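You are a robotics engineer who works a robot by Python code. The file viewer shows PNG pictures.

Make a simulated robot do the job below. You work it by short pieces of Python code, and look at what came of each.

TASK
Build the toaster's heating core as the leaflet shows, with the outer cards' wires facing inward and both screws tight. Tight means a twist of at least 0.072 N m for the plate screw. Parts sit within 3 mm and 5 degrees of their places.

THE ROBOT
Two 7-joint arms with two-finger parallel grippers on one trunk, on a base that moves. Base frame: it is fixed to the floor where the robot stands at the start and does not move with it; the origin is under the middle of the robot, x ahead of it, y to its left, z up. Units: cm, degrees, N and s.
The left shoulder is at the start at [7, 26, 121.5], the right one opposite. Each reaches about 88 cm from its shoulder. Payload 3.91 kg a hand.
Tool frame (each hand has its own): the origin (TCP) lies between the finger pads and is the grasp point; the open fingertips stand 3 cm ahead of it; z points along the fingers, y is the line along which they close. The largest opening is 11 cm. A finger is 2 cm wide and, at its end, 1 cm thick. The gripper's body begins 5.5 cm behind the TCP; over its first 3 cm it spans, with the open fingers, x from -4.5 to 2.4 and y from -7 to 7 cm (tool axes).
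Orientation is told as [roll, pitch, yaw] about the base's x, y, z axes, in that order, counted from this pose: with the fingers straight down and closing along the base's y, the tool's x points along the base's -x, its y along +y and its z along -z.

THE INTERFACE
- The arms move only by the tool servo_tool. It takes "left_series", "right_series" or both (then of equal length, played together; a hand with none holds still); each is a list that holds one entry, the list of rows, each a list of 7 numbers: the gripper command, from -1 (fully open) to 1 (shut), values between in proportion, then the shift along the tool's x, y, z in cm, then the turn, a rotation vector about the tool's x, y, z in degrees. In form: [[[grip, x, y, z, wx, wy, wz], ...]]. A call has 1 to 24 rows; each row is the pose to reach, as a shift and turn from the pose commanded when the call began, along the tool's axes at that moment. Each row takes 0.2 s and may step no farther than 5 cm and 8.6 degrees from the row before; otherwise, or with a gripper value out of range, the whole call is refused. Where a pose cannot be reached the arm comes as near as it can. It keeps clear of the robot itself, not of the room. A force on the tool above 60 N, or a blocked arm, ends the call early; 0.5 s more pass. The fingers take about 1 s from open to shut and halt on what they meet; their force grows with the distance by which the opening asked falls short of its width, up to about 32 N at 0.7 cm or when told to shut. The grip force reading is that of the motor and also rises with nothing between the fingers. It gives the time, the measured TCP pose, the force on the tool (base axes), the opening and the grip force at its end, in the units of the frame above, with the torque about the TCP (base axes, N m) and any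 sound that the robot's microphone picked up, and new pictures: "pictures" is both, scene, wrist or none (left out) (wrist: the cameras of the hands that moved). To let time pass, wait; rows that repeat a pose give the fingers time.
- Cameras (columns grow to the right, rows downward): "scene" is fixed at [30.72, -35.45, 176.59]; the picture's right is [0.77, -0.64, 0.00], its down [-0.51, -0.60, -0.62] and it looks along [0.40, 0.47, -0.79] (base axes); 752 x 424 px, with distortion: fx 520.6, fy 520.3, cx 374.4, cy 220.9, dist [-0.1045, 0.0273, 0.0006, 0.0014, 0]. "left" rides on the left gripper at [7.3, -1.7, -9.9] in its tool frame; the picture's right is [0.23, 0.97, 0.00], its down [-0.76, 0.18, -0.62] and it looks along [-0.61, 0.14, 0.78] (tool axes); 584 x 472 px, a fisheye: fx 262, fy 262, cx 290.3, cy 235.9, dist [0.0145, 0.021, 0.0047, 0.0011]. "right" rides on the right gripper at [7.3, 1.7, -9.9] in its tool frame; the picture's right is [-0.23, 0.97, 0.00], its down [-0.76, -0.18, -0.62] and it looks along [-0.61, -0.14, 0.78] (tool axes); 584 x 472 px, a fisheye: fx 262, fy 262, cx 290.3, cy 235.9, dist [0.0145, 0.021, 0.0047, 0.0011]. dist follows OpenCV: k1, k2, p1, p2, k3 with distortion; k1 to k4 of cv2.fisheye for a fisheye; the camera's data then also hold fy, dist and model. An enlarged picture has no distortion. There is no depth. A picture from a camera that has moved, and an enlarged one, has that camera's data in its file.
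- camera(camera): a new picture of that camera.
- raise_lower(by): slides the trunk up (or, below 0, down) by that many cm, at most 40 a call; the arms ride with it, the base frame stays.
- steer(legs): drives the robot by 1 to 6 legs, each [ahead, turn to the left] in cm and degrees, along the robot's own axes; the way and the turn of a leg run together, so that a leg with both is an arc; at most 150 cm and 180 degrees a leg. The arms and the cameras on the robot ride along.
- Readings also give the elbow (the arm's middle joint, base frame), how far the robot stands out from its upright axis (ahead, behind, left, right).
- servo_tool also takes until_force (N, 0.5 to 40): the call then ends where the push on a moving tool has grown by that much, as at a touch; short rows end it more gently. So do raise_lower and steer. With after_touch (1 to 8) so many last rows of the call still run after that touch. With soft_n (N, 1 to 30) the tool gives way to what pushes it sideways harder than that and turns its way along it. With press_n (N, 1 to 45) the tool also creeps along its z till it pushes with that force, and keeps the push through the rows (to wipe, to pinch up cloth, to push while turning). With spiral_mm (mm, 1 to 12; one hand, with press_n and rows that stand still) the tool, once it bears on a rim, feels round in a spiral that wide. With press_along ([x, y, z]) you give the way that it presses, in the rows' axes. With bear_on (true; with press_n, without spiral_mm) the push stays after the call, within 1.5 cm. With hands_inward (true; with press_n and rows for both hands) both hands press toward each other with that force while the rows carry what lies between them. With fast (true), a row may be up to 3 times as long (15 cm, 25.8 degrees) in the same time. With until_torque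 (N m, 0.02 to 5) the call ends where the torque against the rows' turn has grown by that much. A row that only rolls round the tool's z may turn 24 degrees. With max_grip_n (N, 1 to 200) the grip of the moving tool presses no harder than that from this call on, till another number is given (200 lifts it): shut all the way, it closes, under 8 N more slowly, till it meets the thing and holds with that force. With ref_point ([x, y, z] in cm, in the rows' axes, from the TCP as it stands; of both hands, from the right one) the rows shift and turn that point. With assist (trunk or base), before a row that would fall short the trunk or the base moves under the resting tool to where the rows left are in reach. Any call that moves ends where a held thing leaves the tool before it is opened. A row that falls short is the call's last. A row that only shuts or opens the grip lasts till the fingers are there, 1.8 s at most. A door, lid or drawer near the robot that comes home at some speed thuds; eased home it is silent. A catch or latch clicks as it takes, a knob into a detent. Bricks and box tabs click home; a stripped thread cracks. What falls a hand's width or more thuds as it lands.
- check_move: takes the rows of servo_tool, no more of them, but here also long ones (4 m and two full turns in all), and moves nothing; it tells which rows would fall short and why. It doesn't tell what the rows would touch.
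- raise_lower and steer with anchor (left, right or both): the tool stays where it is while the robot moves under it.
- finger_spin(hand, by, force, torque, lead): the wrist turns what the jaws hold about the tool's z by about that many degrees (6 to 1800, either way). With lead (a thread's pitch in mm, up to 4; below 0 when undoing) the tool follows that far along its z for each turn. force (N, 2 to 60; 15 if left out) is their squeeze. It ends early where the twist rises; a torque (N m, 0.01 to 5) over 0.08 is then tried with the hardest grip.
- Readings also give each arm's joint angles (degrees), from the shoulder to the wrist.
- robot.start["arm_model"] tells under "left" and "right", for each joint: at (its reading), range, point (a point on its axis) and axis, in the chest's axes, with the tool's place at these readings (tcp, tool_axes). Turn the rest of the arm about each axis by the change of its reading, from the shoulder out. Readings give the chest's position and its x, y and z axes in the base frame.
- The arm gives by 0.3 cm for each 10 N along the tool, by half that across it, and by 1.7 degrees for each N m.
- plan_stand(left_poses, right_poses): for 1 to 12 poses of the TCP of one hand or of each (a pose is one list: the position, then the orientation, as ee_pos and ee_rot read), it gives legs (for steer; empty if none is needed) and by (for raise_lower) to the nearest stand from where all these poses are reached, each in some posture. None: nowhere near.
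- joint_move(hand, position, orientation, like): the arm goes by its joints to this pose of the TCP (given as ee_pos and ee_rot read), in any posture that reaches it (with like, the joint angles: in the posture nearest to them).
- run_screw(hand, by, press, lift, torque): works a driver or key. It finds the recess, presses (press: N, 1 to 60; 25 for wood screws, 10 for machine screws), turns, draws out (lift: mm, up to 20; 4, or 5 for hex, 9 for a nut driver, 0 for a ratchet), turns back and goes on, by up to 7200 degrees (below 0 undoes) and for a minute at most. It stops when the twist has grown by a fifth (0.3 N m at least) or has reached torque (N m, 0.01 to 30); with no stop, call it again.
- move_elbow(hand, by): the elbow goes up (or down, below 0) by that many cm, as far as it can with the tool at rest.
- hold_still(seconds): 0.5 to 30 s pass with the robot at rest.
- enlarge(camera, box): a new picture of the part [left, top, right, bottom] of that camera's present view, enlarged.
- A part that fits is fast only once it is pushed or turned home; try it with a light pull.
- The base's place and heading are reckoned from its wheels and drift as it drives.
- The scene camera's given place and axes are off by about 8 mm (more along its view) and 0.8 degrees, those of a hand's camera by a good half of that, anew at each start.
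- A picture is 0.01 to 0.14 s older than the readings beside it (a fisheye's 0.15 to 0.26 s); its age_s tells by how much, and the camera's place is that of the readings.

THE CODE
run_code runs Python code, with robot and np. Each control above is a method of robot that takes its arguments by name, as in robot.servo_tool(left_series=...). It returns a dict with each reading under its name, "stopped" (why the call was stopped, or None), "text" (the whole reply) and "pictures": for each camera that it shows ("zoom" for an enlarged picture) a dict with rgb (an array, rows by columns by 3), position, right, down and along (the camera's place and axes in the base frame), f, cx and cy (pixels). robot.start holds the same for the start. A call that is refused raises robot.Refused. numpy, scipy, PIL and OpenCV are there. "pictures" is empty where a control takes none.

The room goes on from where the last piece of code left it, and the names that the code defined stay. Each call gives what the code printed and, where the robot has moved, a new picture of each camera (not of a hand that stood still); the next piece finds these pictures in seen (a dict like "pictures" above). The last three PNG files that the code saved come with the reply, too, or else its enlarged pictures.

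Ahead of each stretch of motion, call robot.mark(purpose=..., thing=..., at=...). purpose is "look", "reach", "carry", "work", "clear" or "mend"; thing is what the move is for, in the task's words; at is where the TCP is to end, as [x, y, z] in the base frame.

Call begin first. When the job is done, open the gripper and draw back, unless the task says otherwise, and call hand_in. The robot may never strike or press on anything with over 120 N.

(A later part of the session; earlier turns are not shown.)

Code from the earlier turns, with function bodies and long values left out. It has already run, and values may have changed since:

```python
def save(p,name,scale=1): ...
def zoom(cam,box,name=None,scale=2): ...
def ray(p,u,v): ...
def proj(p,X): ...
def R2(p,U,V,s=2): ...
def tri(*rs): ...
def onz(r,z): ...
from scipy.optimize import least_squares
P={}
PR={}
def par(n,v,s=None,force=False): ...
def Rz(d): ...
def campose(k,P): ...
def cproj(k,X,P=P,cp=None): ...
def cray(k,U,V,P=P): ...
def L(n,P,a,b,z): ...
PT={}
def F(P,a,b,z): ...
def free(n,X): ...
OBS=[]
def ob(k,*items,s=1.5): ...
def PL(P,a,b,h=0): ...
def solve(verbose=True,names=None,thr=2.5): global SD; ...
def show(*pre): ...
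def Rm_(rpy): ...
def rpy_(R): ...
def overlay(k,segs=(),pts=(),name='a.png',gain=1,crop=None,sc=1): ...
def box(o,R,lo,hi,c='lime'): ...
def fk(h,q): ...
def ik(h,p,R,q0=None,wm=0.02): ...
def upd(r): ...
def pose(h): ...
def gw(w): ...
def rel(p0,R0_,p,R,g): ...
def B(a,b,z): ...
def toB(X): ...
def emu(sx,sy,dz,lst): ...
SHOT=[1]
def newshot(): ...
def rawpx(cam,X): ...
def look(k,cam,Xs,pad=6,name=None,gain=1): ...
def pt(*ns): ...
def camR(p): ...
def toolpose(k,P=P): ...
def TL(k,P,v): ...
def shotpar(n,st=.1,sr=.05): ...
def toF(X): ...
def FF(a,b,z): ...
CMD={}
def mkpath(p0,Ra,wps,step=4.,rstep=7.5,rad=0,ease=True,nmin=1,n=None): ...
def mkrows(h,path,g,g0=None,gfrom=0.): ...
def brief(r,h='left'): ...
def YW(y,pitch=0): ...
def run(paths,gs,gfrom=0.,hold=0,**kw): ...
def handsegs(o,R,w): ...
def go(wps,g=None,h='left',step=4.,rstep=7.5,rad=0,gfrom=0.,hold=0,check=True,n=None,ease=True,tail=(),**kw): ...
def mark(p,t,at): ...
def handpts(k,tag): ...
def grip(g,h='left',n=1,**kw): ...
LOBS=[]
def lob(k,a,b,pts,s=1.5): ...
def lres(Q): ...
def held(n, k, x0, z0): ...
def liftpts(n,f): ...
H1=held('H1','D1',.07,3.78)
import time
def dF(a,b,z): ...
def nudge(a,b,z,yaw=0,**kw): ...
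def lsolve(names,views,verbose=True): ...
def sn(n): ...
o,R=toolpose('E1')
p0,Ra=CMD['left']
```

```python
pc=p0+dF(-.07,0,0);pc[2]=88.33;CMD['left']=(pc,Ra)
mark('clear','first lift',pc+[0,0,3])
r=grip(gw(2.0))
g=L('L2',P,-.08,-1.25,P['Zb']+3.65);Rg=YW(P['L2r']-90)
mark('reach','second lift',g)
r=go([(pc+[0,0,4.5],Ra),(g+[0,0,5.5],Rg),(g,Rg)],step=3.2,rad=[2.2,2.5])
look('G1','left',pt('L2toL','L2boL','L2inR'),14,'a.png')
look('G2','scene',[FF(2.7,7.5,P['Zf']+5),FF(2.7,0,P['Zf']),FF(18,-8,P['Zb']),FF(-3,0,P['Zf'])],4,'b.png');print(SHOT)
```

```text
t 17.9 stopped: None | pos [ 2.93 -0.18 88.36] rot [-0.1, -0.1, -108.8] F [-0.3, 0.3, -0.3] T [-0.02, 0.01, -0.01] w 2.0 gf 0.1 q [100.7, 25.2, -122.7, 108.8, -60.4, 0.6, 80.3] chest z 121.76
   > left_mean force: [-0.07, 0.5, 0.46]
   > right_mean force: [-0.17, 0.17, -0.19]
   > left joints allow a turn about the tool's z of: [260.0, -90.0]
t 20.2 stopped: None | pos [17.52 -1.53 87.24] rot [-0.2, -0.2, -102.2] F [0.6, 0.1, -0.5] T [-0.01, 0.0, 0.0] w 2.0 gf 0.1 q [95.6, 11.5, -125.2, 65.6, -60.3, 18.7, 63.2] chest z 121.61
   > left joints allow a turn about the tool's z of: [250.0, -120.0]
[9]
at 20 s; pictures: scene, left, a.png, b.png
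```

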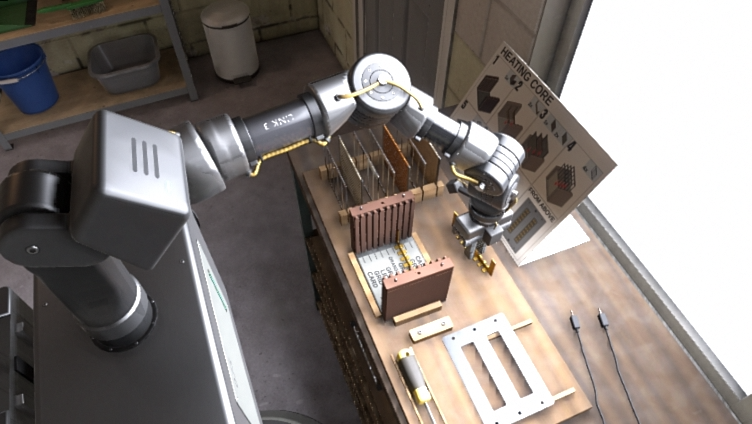

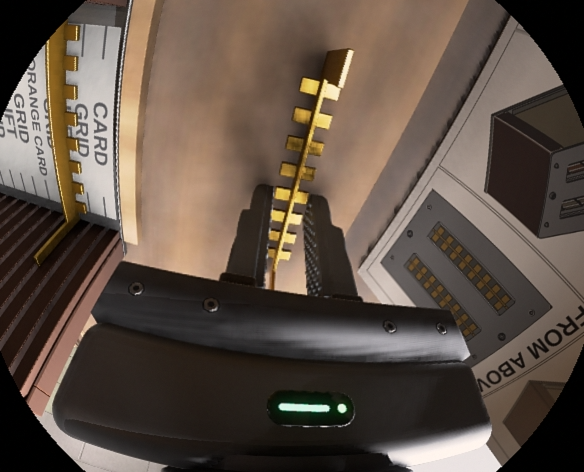

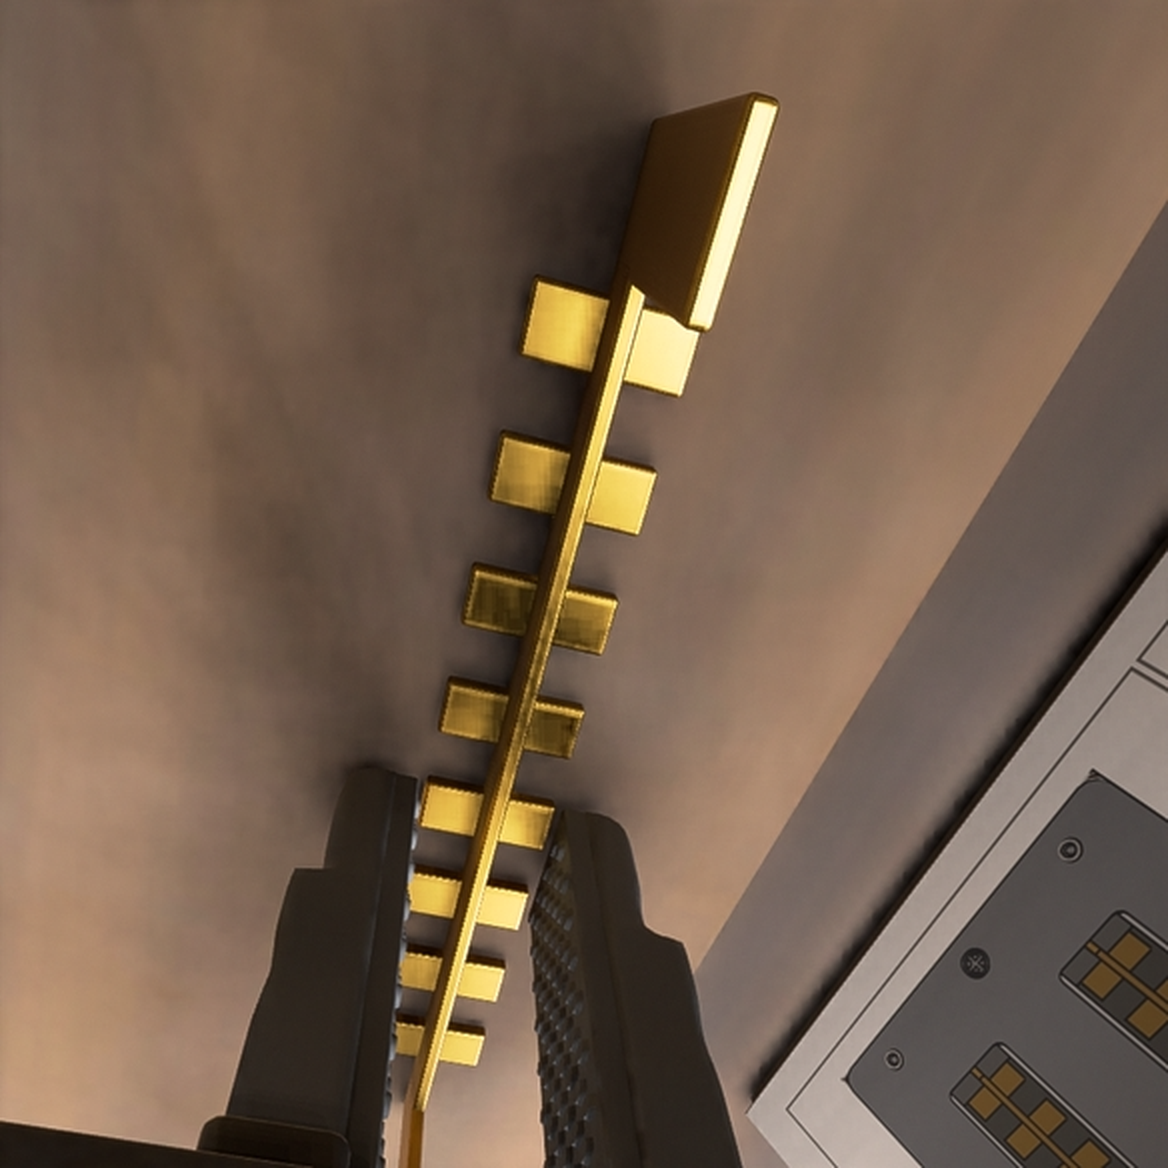

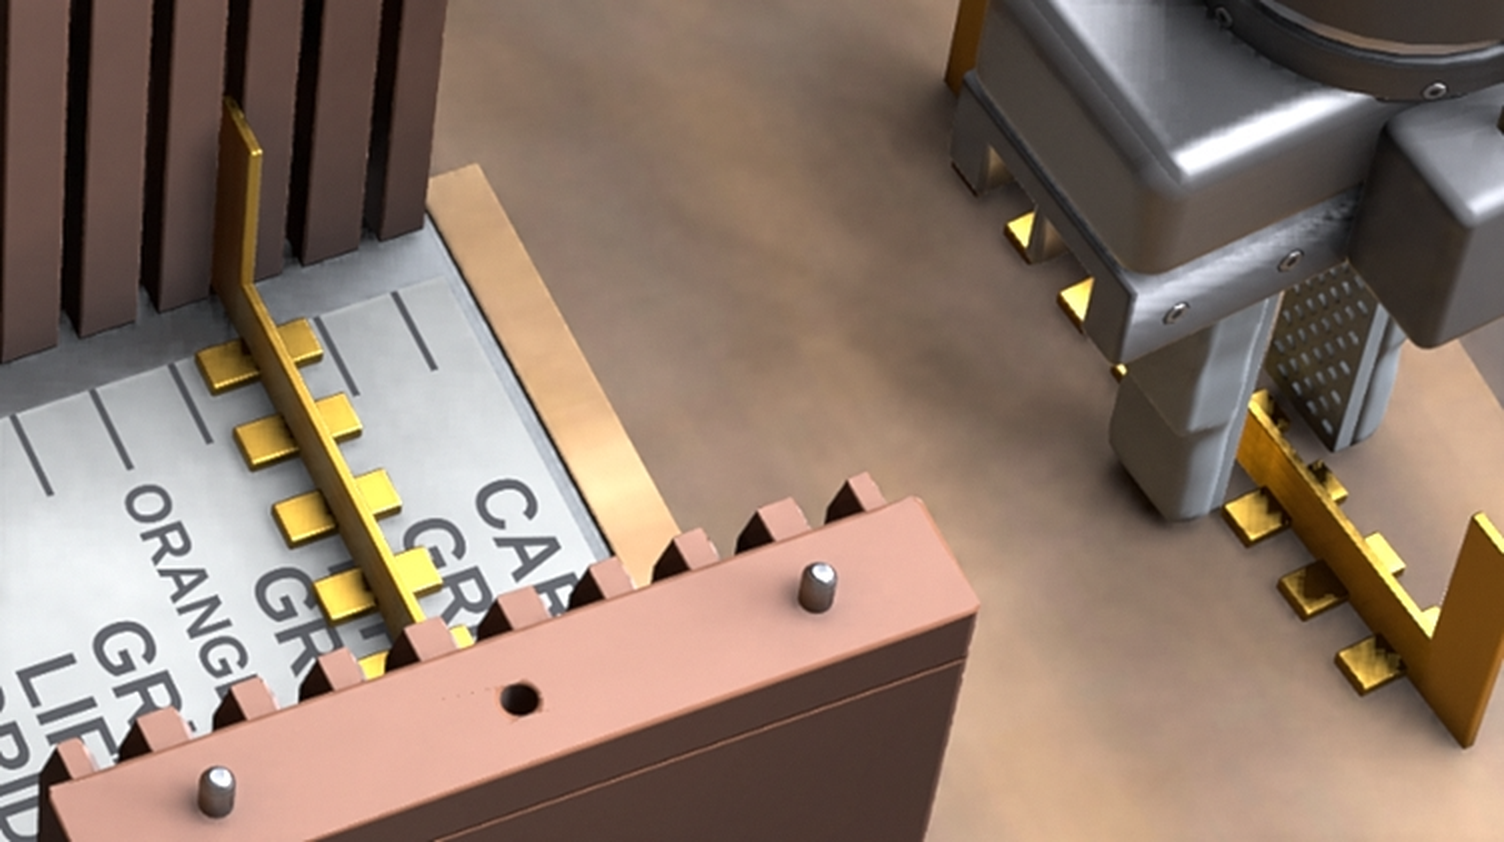

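```python
shotpar(9)
ob('G1',('L2toL',765,99),('L2tiL',699,329),('L2inR',419,1108),('L2boL',655,120),s=2)
handpts('G1','hG');PT['tipG']=lambda P:TL('G1',P,[-P['fw'],1.02,P['fz']])
ob('G2',('hGa',1177,312),('hGb',1291,259),('tipG',1337,452),s=2)
lsolve(sn(9),('G1','G2'))
o,R=toolpose('G1');print(toF(o),rpy_(R),'cmd',toF(CMD['left'][0]))
c=R.T@(L('L2',P,0,0,P['Zb'])-o);print('lift centre in tool',c)
r=grip(1.)
if 0.05<=r['left_width']<0.4 and r['stopped'] is None and abs(c[2]-3.65)<.25:
    p0,Ra=CMD['left'];Rf=YW(P['Fr']-90)
    zt=P['Zt']+0.45+c[2]
    tgt=FF(-2.71+.12,-c[0]-.1,zt)
    mark('carry','second lift',FF(-2.7,-c[0],P['Zf']+c[2]))
    mid=FF(12,-c[0],zt+1.6)
    r=go([(mid+dF(3,0,0),Rf),(tgt+[0,0,1.6],Rf),(tgt,Rf)],step=3.4,rad=[4,1.5])
    print(toF(tgt),SHOT)
    look('H1v','left',[FF(-6,9.5,P['Zt']),FF(1,9.5,P['Zt']),FF(-2.7,4,P['Zt'])],6,'a.png',1.3)
    look('H2v','scene',[FF(-6.5,-9.5,P['Zt']),FF(1,-9.5,P['Zt']),FF(-2.7,-3,P['Zt']+3)],4,'b.png')
```

```text
rms 1.090748995022789
  big ('G1', 'L2inR', 419, 1108, 2) [-4.68 -1.84]
[17.51 -1.46 87.25] [  -0.11   -0.17 -102.28] cmd [17.45 -1.53 87.26]
lift centre in tool [1.2  0.02 3.63]
t 20.9 stopped: None | pos [17.54 -1.55 87.22] rot [-0.3, -0.1, -102.1] F [0.2, 0.4, -0.3] T [0.04, 0.02, -0.03] w 0.14 gf 31.6 q [95.5, 11.5, -125.2, 65.4, -60.4, 18.8, 63.2] chest z 121.61
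   > left_mean force: [-0.11, -0.17, 0.23]
   > right_mean force: [0.04, 0.5, 0.18]
   > left joints allow a turn about the tool's z of: [250.0, -120.0]
t 23.5 stopped: None | pos [ -2.55  -1.49 101.35] rot [-0.1, 0.0, -108.5] F [-0.3, -0.4, -0.4] T [-0.02, -0.02, 0.01] w 0.14 gf 32.6 q [116.1, 28.0, -113.7, 126.2, -67.9, 12.3, 95.4] chest z 121.58
   > left joints allow a turn about the tool's z of: [260.0, -70.0]
[ -2.59  -1.3  101.21] [11]
at 24 s; pictures: scene, left, a.png, b.png
```

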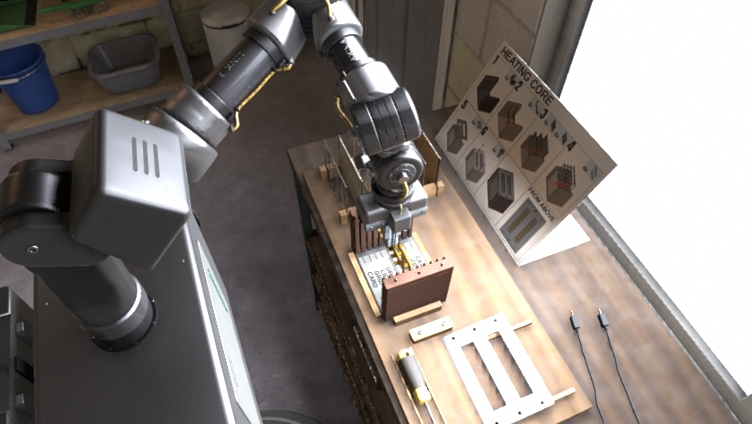

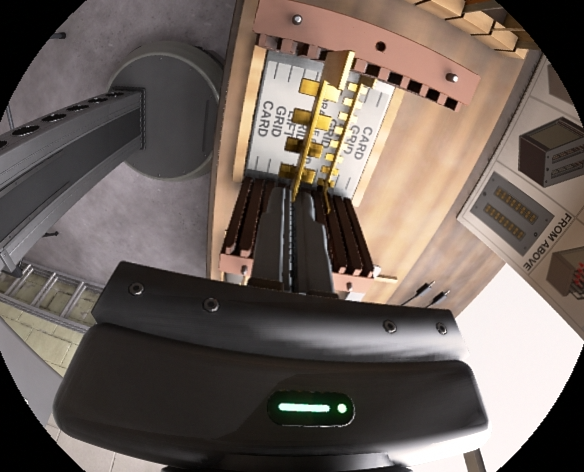

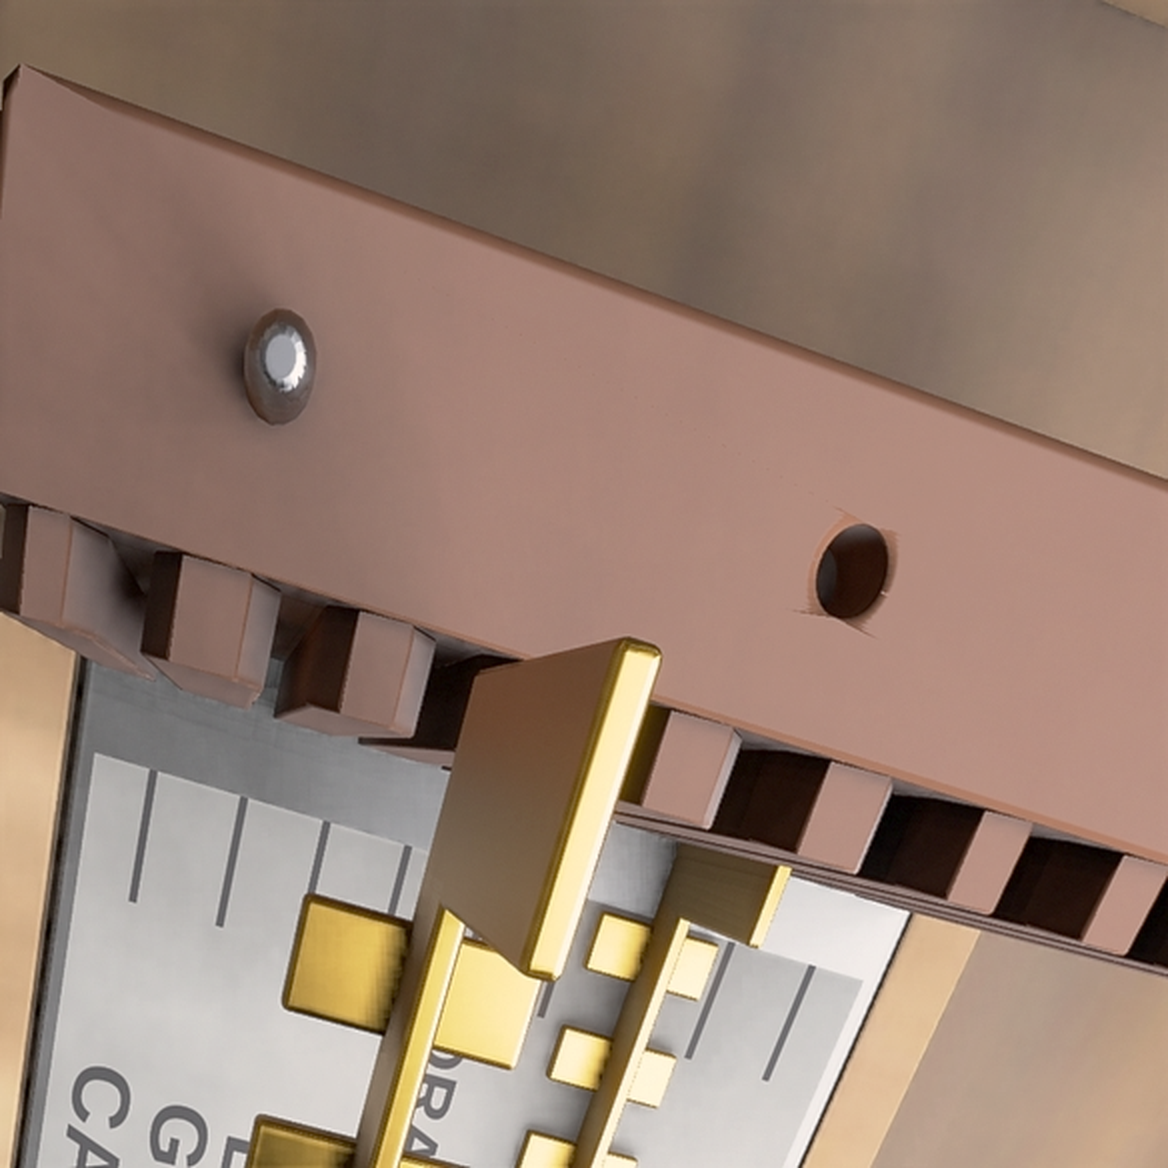

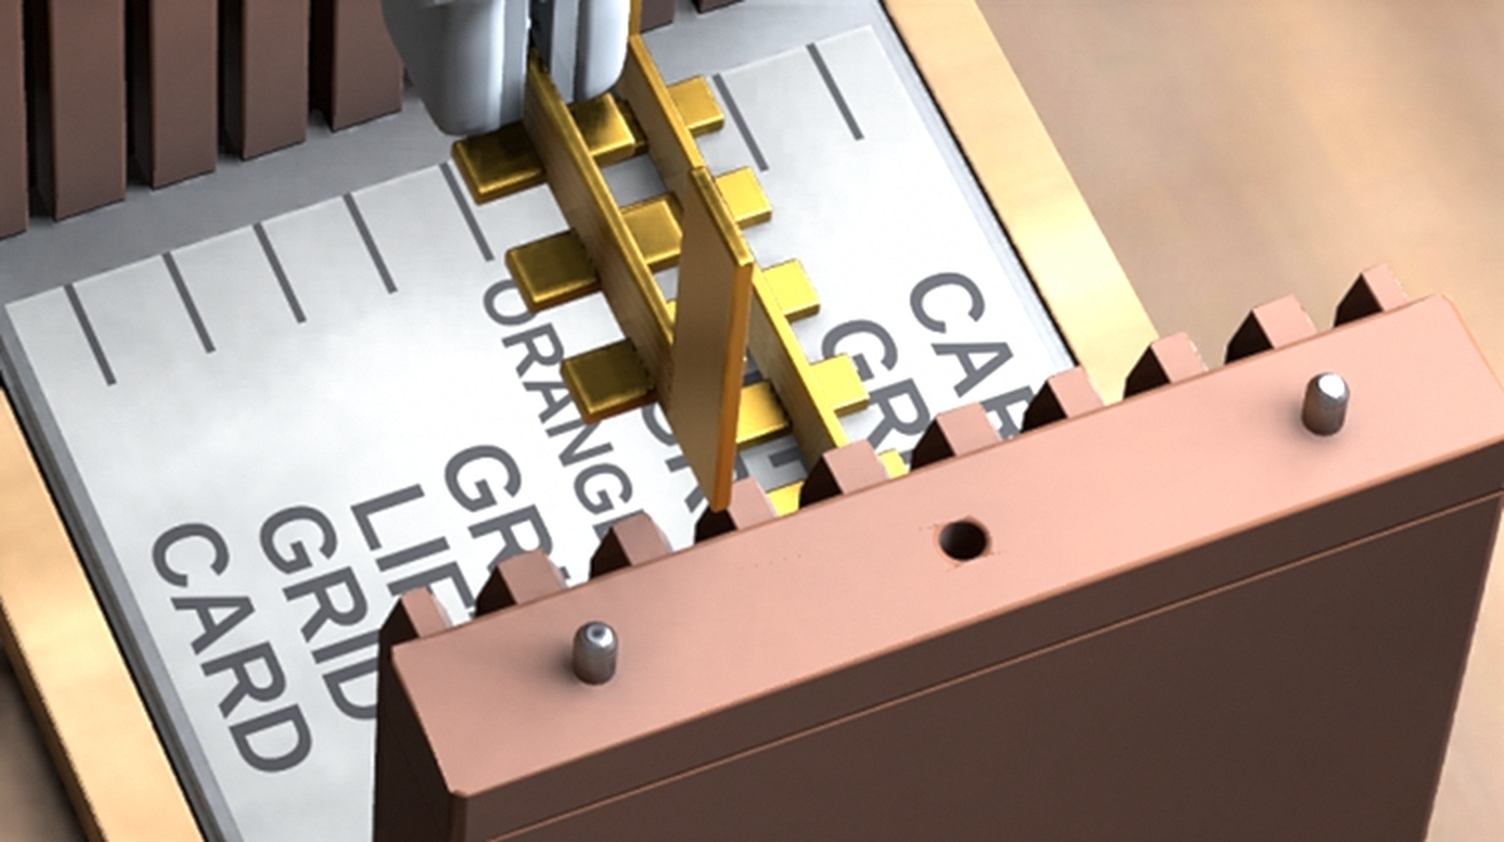

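```python
shotpar(11)
H2=held('H2','H1v',1.2,3.63);liftpts('H2',H2)
ob('H1v',('holeL',852,570),('pinLn',282,356),('tickL-4',133,902),('tickL-3',220,926),('tickL3',689,1058),('tickL4',766,1080),('H2toL',642,644),('H2tiL',541,978),('H2boL',476,672),s=2)
lob('H1v','ciLn','ciLf',[(0,493),(157,543),(360,607),(520,657),(672,706),(830,758),(984,808),(1160,863)],s=3)
ob('H2v',('holeR',964,540),('pinRf',1331,387),('H2tiR',700,169),('H2toR',744,263),('H2bmR',721,508),s=2)
def hn(n): return [n+c for c in('x','y','z','rx','ry','rz')]
lsolve(sn(11)+hn('H2'),('H1v','H2v'));show('H2')
o,R=toolpose('H1v');print(toF(o),rpy_(R),'cmd',toF(CMD['left'][0]))
for n in('H2bmL','H2bmR','H2toL','H2toR'): print(n,toF(PT[n](P)))
```

```text
rms 1.3920897570192305
  big ('H1v', 'pinLn', 282, 356, 2) [-5.14 -1.46]
  big ('H1v', 'H2toL', 642, 644, 2) [-0.93  8.62]
line res [ 0.3  0.3  0.1 -0.2 -0.   0.5  0.8  0.5]
H2x=1.15±0.01; H2y=0.02±0.01; H2z=3.70±0.04; H2rx=0.52±0.17; H2ry=0.37±0.14; H2rz=0.08±0.09
[ -2.55  -1.25 101.49] [  -0.      0.05 -108.52] cmd [ -2.59  -1.3  101.21]
H2bmL [-2.56  7.48 97.85]
H2bmR [-2.53 -7.65 97.74]
H2toL [ -2.52   7.44 102.79]
H2toR [ -2.48  -7.69 102.68]
at 24 s; pictures: none, as the robot has not moved
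```

```python
from scipy.sparse import lil_matrix
class Rec(dict):
    def __getitem__(s,k): s.used.add(k);return dict.__getitem__(s,k)
    def get(s,k,d=None):
        s.used.add(k);return dict.get(s,k,d)
def solve(verbose=True,names=None,thr=2.5):
    names=names or list(P);idx={n:i for i,n in enumerate(names)}
    x0=np.array([P[n] for n in names])
    def res(x):
        Q=dict(P);Q.update(zip(names,x));r=[];cps={};pts={}
        for k,n,U,V,s in OBS:
            if k not in cps: cps[k]=campose(k,Q)
            if n not in pts: pts[n]=PT[n](Q)
            r+=list((cproj(k,pts[n],Q,cps[k])-[U,V])/s)
        for n in names:
            v,s=PR[n]; r.append((Q[n]-v)/(s if s else 100))
        r+=lres(Q)
        return np.array(r)
    m=2*len(OBS)+len(names)+len(LOBS);S=lil_matrix((m,len(names)),dtype=int);Q=Rec(P)
    def dep(k,*ns):
        Q.used=set();campose(k,Q);[PT[n](Q) for n in ns];return [idx[u] for u in Q.used if u in idx]
    for i,o in enumerate(OBS):
        for j in dep(o[0],o[1]): S[2*i,j]=1;S[2*i+1,j]=1
    for j in range(len(names)): S[2*len(OBS)+j,j]=1
    for i,o in enumerate(LOBS):
        for j in dep(o[0],o[1],o[2]): S[2*len(OBS)+len(names)+i,j]=1
    from scipy.optimize._numdiff import approx_derivative,group_columns
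    S=S.tocsr();gr=group_columns(S)
    jac=lambda x:approx_derivative(res,x,method='2-point',abs_step=1e-6,sparsity=(S,gr)).toarray()
    o=least_squares(res,x0,jac=jac,loss='soft_l1',f_scale=2.5,x_scale='jac',ftol=1e-6)
    P.update(zip(names,o.x))
    C=np.linalg.pinv(o.jac.T@o.jac);global SD;SD=dict(zip(names,np.sqrt(np.diag(C))))
    r=o.fun[:2*len(OBS)].reshape(-1,2)
    print('rms',np.sqrt((r**2).mean()) if len(r) else None)
    if verbose:
        for o_,rr in zip(OBS,r):
            if np.hypot(*rr)>thr: print('  big',o_,rr*o_[4])
t0=time.time();solve();print(time.time()-t0);show('left','scene','F','Z','B','A','L','S','H','f')
o,R=toolpose('H1v');print(toF(o),rpy_(R),'cmd',toF(CMD['left'][0]))
for n in('H2bmL','H2bmR','H2toL','H2toR'): print(n,toF(PT[n](P)))
```

```text
rms 0.6536640969877133
  big ('A6', 'pinLn', 903, 825, 1.5) [ 3.01 -2.45]
  big ('D2', 'H1toR', 696, 238, 2) [4.68 2.6 ]
  big ('H1v', 'H2toL', 642, 644, 2) [-0.42  6.42]
4.077820777893066
scene_t0=0.74±0.11; scene_r0=-0.58±0.04; scene_t1=0.42±0.09; scene_r1=0.46±0.06; scene_t2=-0.14±0.18; scene_r2=0.10±0.06; left_t0=0.09±0.02; left_r0=0.13±0.03; left_t1=-0.28±0.02; left_r1=-0.02±0.05; left_t2=-0.71±0.05; left_r2=0.02±0.06; Fx=71.88±0.04; Fy=4.06±0.04; Fr=-18.70±0.08; Zt=97.13±0.05; Zf=84.60±0.07; Zb=83.58±0.07; Bh=8.72±0.02; Ap=4.51±0.01; Hp=0.67±0.01; Bi=7.66±0.02; Bo=9.70±0.02; Aw=6.58±0.01; Bt=4.34±0.01; S1=1.40±0.01; S2=2.71±0.01; S3=4.01±0.01; S4=5.41±0.01; LL=7.57±0.02; LH=4.96±0.02; LW=1.34±0.01; Lb=1.33±0.03; L1x=82.46±0.04; L1y=3.97±0.04; L1r=-16.63±0.09; L2x=88.27±0.04; L2y=-1.77±0.04; L2r=-12.22±0.10; fw=0.99±0.01; fy=5.59±0.02; fz=3.01±0.03; H1x=0.09±0.02; H1y=-0.00±0.01; H1z=3.60±0.05; H1rx=0.20±0.13; H1ry=0.00±0.10; H1rz=-0.10±0.10; H2x=1.16±0.02; H2y=0.00±0.02; H2z=3.65±0.06; H2rx=0.42±0.18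; H2ry=0.30±0.15; H2rz=0.06±0.11
[ -2.54  -1.26 101.48] [  -0.01    0.06 -108.53] cmd [ -2.64  -1.28 101.21]
H2bmL [-2.57  7.47 97.87]
H2bmR [-2.54 -7.67 97.78]
H2toL [ -2.53   7.44 102.83]
H2toR [ -2.5   -7.7  102.73]
at 24 s; pictures: none, as the robot has not moved
```

```python
r=nudge(-.13,.09,-.45,yaw=-.12)
look('I1','left',[FF(-6,9.5,P['Zt']),FF(1,9.5,P['Zt']),FF(-2.7,4,P['Zt'])],6,'a.png',1.3)
look('I2','scene',[FF(-6.5,-9.5,P['Zt']),FF(1,-9.5,P['Zt']),FF(-2.7,-3,P['Zt']+3)],4,'b.png');print(SHOT)
```

```text
t 24.2 stopped: None | pos [ -2.68  -1.28 100.79] rot [-0.2, 0.0, -108.5] F [-0.3, 0.4, -0.6] T [-0.02, -0.03, 0.01] w 0.14 gf 31.7 q [115.5, 28.2, -113.9, 126.5, -67.8, 11.6, 95.4] chest z 121.58
   > left joints allow a turn about the tool's z of: [260.0, -70.0]
[12]
at 24 s; pictures: scene, left, a.png, b.png
```

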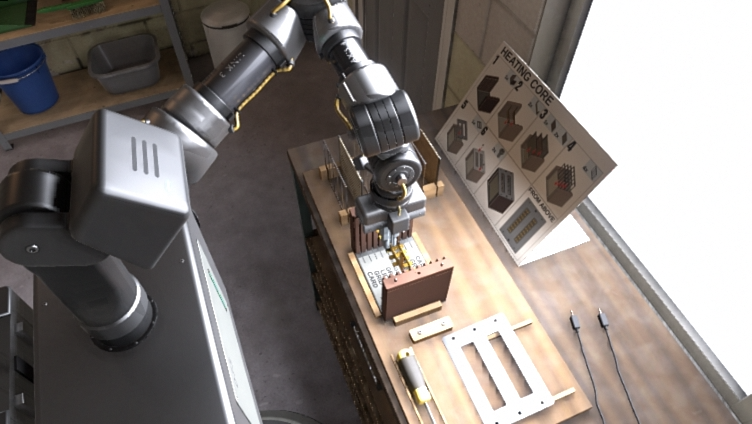

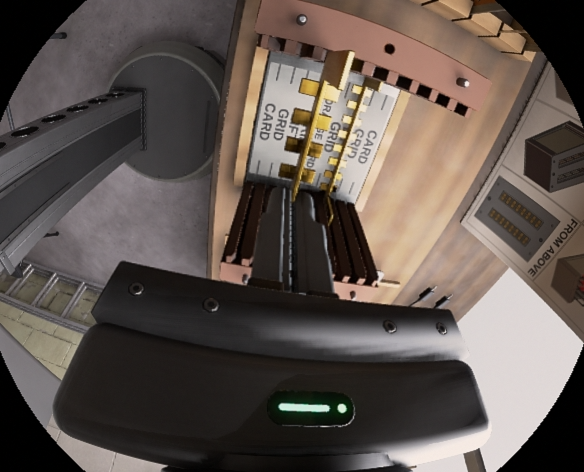

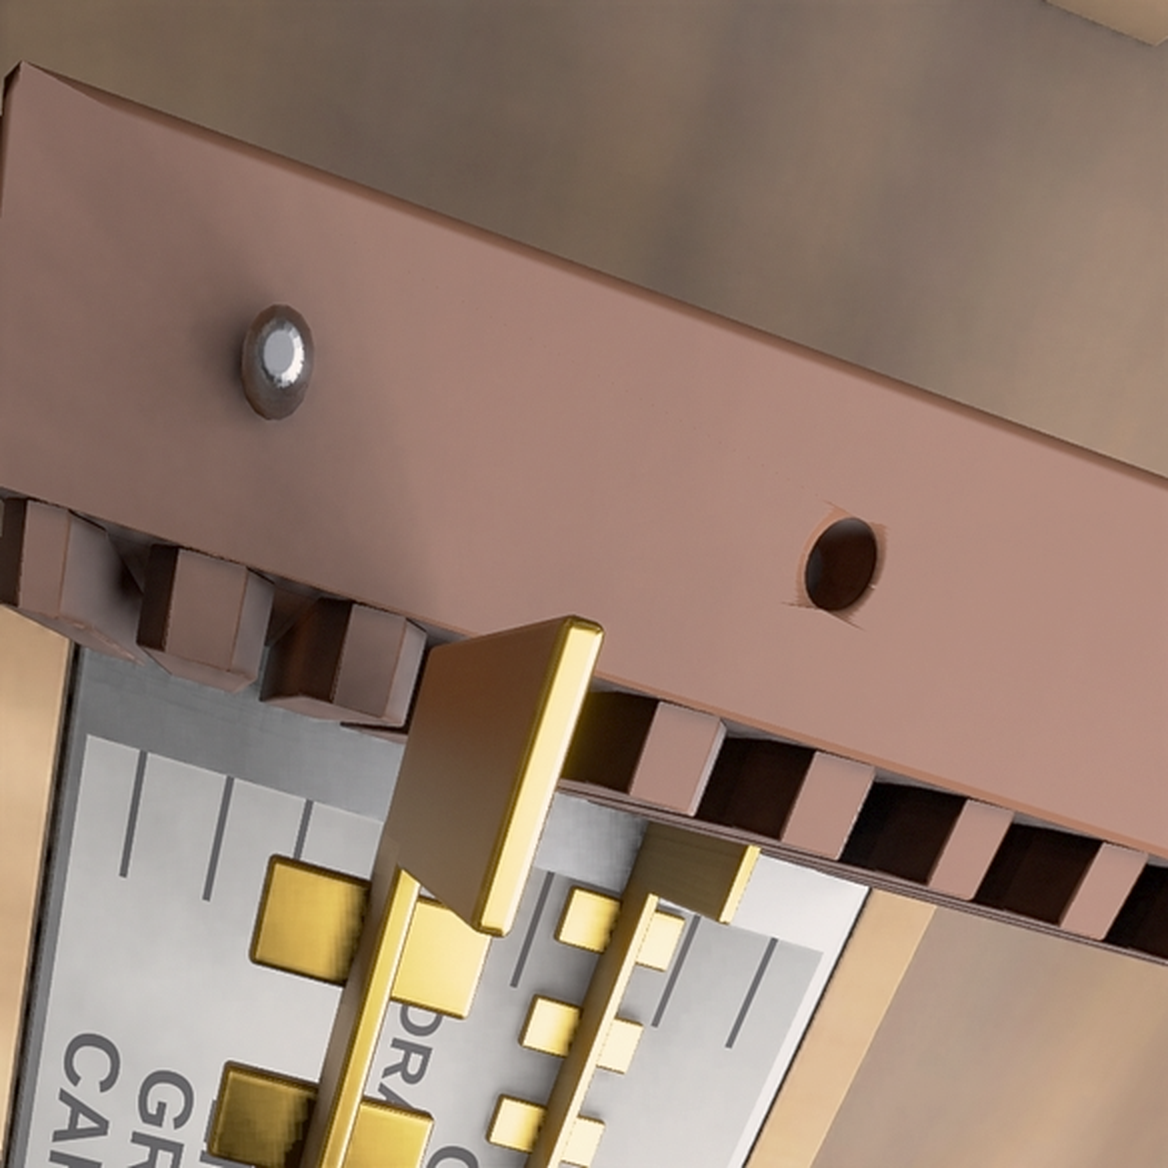

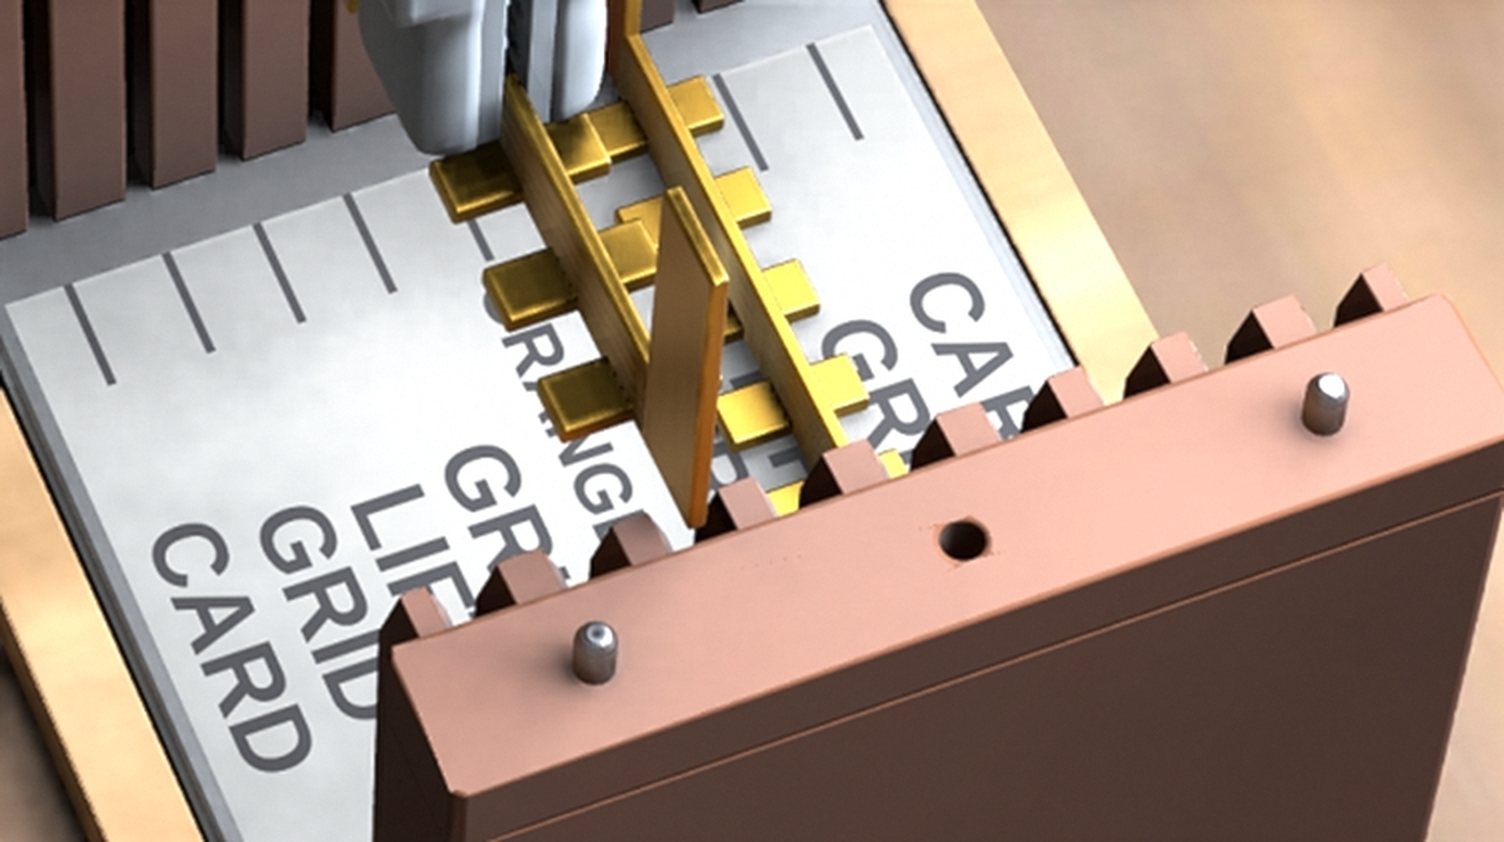

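```python
shotpar(12)
liftpts('H2e',lambda P,a,b,h:H2(P,a,b,h,k='I1'))
ob('I1',('holeL',841,564),('pinLn',280,352),('tickL-4',123,876),('tickL-3',206,899),('tickL1',514,986),('tickL3',655,1026),('tickL4',729,1047),('H2etoL',586,622),('H2etiL',489,935),('H2eboL',430,648),s=2)
lob('I1','ciLn','ciLf',[(0,487),(151,537),(353,596),(659,695),(817,747),(968,795),(1160,855)],s=3)
ob('I2',('H2etiR',675,188),('H2etoR',718,282),('H2ebmR',696,527),s=2)
lsolve(sn(12),('I1','I2'))
o,R=toolpose('I1');print(toF(o),rpy_(R),'cmd',toF(CMD['left'][0]))
eL,eR=[toF(PT[n](P)) for n in('H2ebmL','H2ebmR')];c=(eL+eR)/2;print(eL,eR,c)
if abs(c[1])<.08 and abs(c[0]+2.71)<.2:
    p0,Ra=CMD['left'];da=float(np.clip(-2.71-c[0],-.1,.1))*.6;db=-c[1]*.5
    r=go([(p0+dF(da,db,-.9),Ra),(p0+dF(da,db,P['Zf']-c[2]-.3),Ra)],step=1.0,until_force=4)
    pc=p0+dF(da,db,0);pc[2]=r['left_ee_pos'][2];print(P['Zf']+3.65)
```

```text
rms 2.1112895986739493
  big ('I1', 'holeL', 841, 564, 2) [-6.66  2.62]
  big ('I1', 'pinLn', 280, 352, 2) [2.38 6.24]
  big ('I1', 'H2etoL', 586, 622, 2) [-0.96  6.06]
  big ('I1', 'H2etiL', 489, 935, 2) [ 1.17 -5.1 ]
  big ('I2', 'H2etiR', 675, 188, 2) [-0.53  7.08]
  big ('I2', 'H2etoR', 718, 282, 2) [6.01 9.22]
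  big ('I2', 'H2ebmR', 696, 527, 2) [0.45 7.07]
line res [ 0.1  0.7 -1.1 -0.8 -0.3 -0.4 -0.9]
[ -2.78  -1.21 100.97] [  -0.24   -0.   -108.45] cmd [ -2.77  -1.19 100.76]
[-2.83  7.52 97.36] [-2.78 -7.62 97.28] [-2.8  -0.05 97.32]
t 30.2 stopped: stopped in row 15 (left hand): the force on the tool changed by as much as was asked; the commanded pose now lies on the row's line, as far along as the tool got | pos [-2.56 -1.36 88.23] rot [-0.2, 0.0, -108.5] F [0.3, 0.8, 0.7] T [-0.03, -0.02, -0.02] w 0.14 gf 32.1 q [99.2, 25.8, -120.2, 120.3, -63.2, -5.3, 90.6] chest z 121.46
   > left joints allow a turn about the tool's z of: [260.0, -80.0]
   > stopped in row 15 (left hand): the force on the tool changed by as much as was asked; the commanded pose now lies on the row's line, as far along as the tool got
88.24561448411038
at 30 s; pictures: scene, left
```

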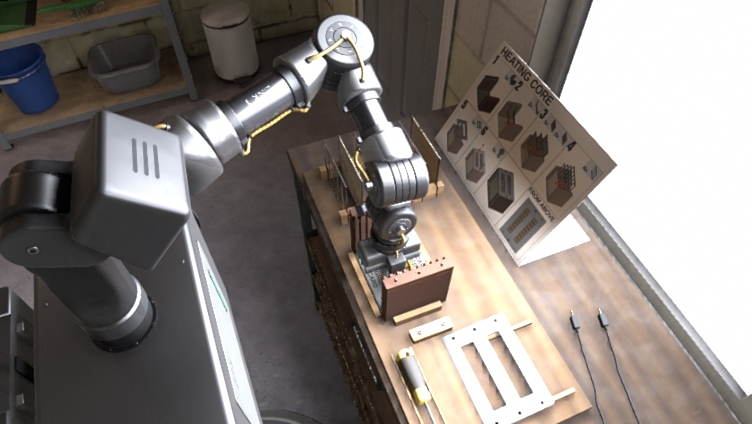

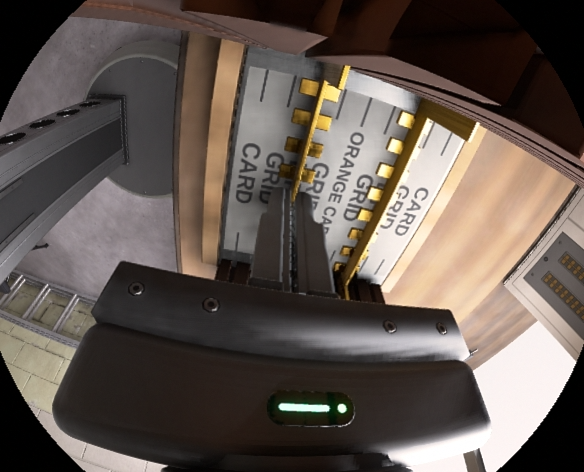

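```python
for n in list(P):
    if n[0]=='s' and n[1].isdigit() and '_r' in n: PR[n]=(0,.09)
def shotpar(n,st=.1,sr=.09):
    for i in range(3): par(f's{n}_t{i}',0,st);par(f's{n}_r{i}',0,sr)
solve()
for n in('g1','c1','g2','g3','o','g4','c2'):
    a,b=toF(PT[n+'R'](P)),toF(PT[n+'L'](P));print(n,a,b,(a+b)/2,round(np.linalg.norm(a-b),2))
CMD['left']=(pc,Ra)
mark('clear','second lift',pc+[0,0,3])
r=grip(gw(1.8))
def rackgrasp(n,depth):
    c=(PT[n+'R'](P)+PT[n+'L'](P))/2;c[2]=P['Zb']+12.03-depth+3
    return c
g=rackgrasp('o',1.5);Rf=YW(P['Fr']-90)
mark('reach','orange card',g)
r=go([(np.r_[pc[:2],104],Ra),(np.r_[g[:2],103],Rf),(g,Rf)],step=3.8,rad=[3.5,2.5])
print(toF(g),SHOT)
look('J1','left',pt('oL','g3L','g4L')+[FF(13,24,95),FF(13,31,84)],10,'a.png',1.3)
look('J2','scene',pt('oL','oR','g3R','g4R')+[g+[0,0,7]],4,'b.png',1.2)
```

```text
rms 0.6921658025279129
  big ('A6', 'pinLn', 903, 825, 1.5) [ 2.92 -2.45]
  big ('H1v', 'holeL', 852, 570, 2) [ 7.89 -0.3 ]
  big ('H1v', 'pinLn', 282, 356, 2) [-4.87 -5.25]
  big ('H2v', 'H2tiR', 700, 169, 2) [-4.41 -5.35]
  big ('I2', 'H2etoR', 718, 282, 2) [5.05 3.84]
g1 [-4.81 16.54 95.7 ] [-4.87 31.56 95.68] [-4.84 24.05 95.69] 15.02
c1 [-1.21 16.5  95.86] [-1.22 31.6  95.72] [-1.22 24.05 95.79] 15.1
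g2 [ 2.39 16.53 95.71] [ 2.35 31.59 95.65] [ 2.37 24.06 95.68] 15.05
g3 [ 6.   16.53 95.74] [ 5.98 31.6  95.65] [ 5.99 24.07 95.69] 15.07
o [ 9.62 16.5  95.8 ] [ 9.57 31.59 95.76] [ 9.59 24.05 95.78] 15.08
g4 [13.19 16.52 95.78] [13.16 31.57 95.63] [13.17 24.05 95.71] 15.05
c2 [16.74 16.4  96.  ] [16.93 31.84 95.45] [16.83 24.12 95.73] 15.45
t 31.1 stopped: None | pos [-2.56 -1.37 88.22] rot [-0.2, 0.0, -108.5] F [0.2, -0.7, -1.3] T [0.0, -0.02, -0.03] w 1.83 gf 0.0 q [99.2, 25.8, -120.2, 120.2, -63.2, -5.3, 90.5] chest z 121.46
   > left_mean force: [0.02, 0.27, 0.25]
   > right_mean force: [-0.02, -0.06, 0.31]
   > left joints allow a turn about the tool's z of: [260.0, -80.0]
t 34.5 stopped: None | pos [ 9.57 23.95 97.05] rot [0.0, 0.0, -108.7] F [-0.6, 0.2, -0.7] T [0.02, -0.01, 0.01] w 1.83 gf 0.1 q [113.2, 46.0, -129.8, 86.0, -68.5, 17.5, 37.1] chest z 121.3
   > left joints allow a turn about the tool's z of: [210.0, -140.0]
[ 9.59 24.05 97.08] [15]
at 35 s; pictures: scene, left, a.png, b.png
```

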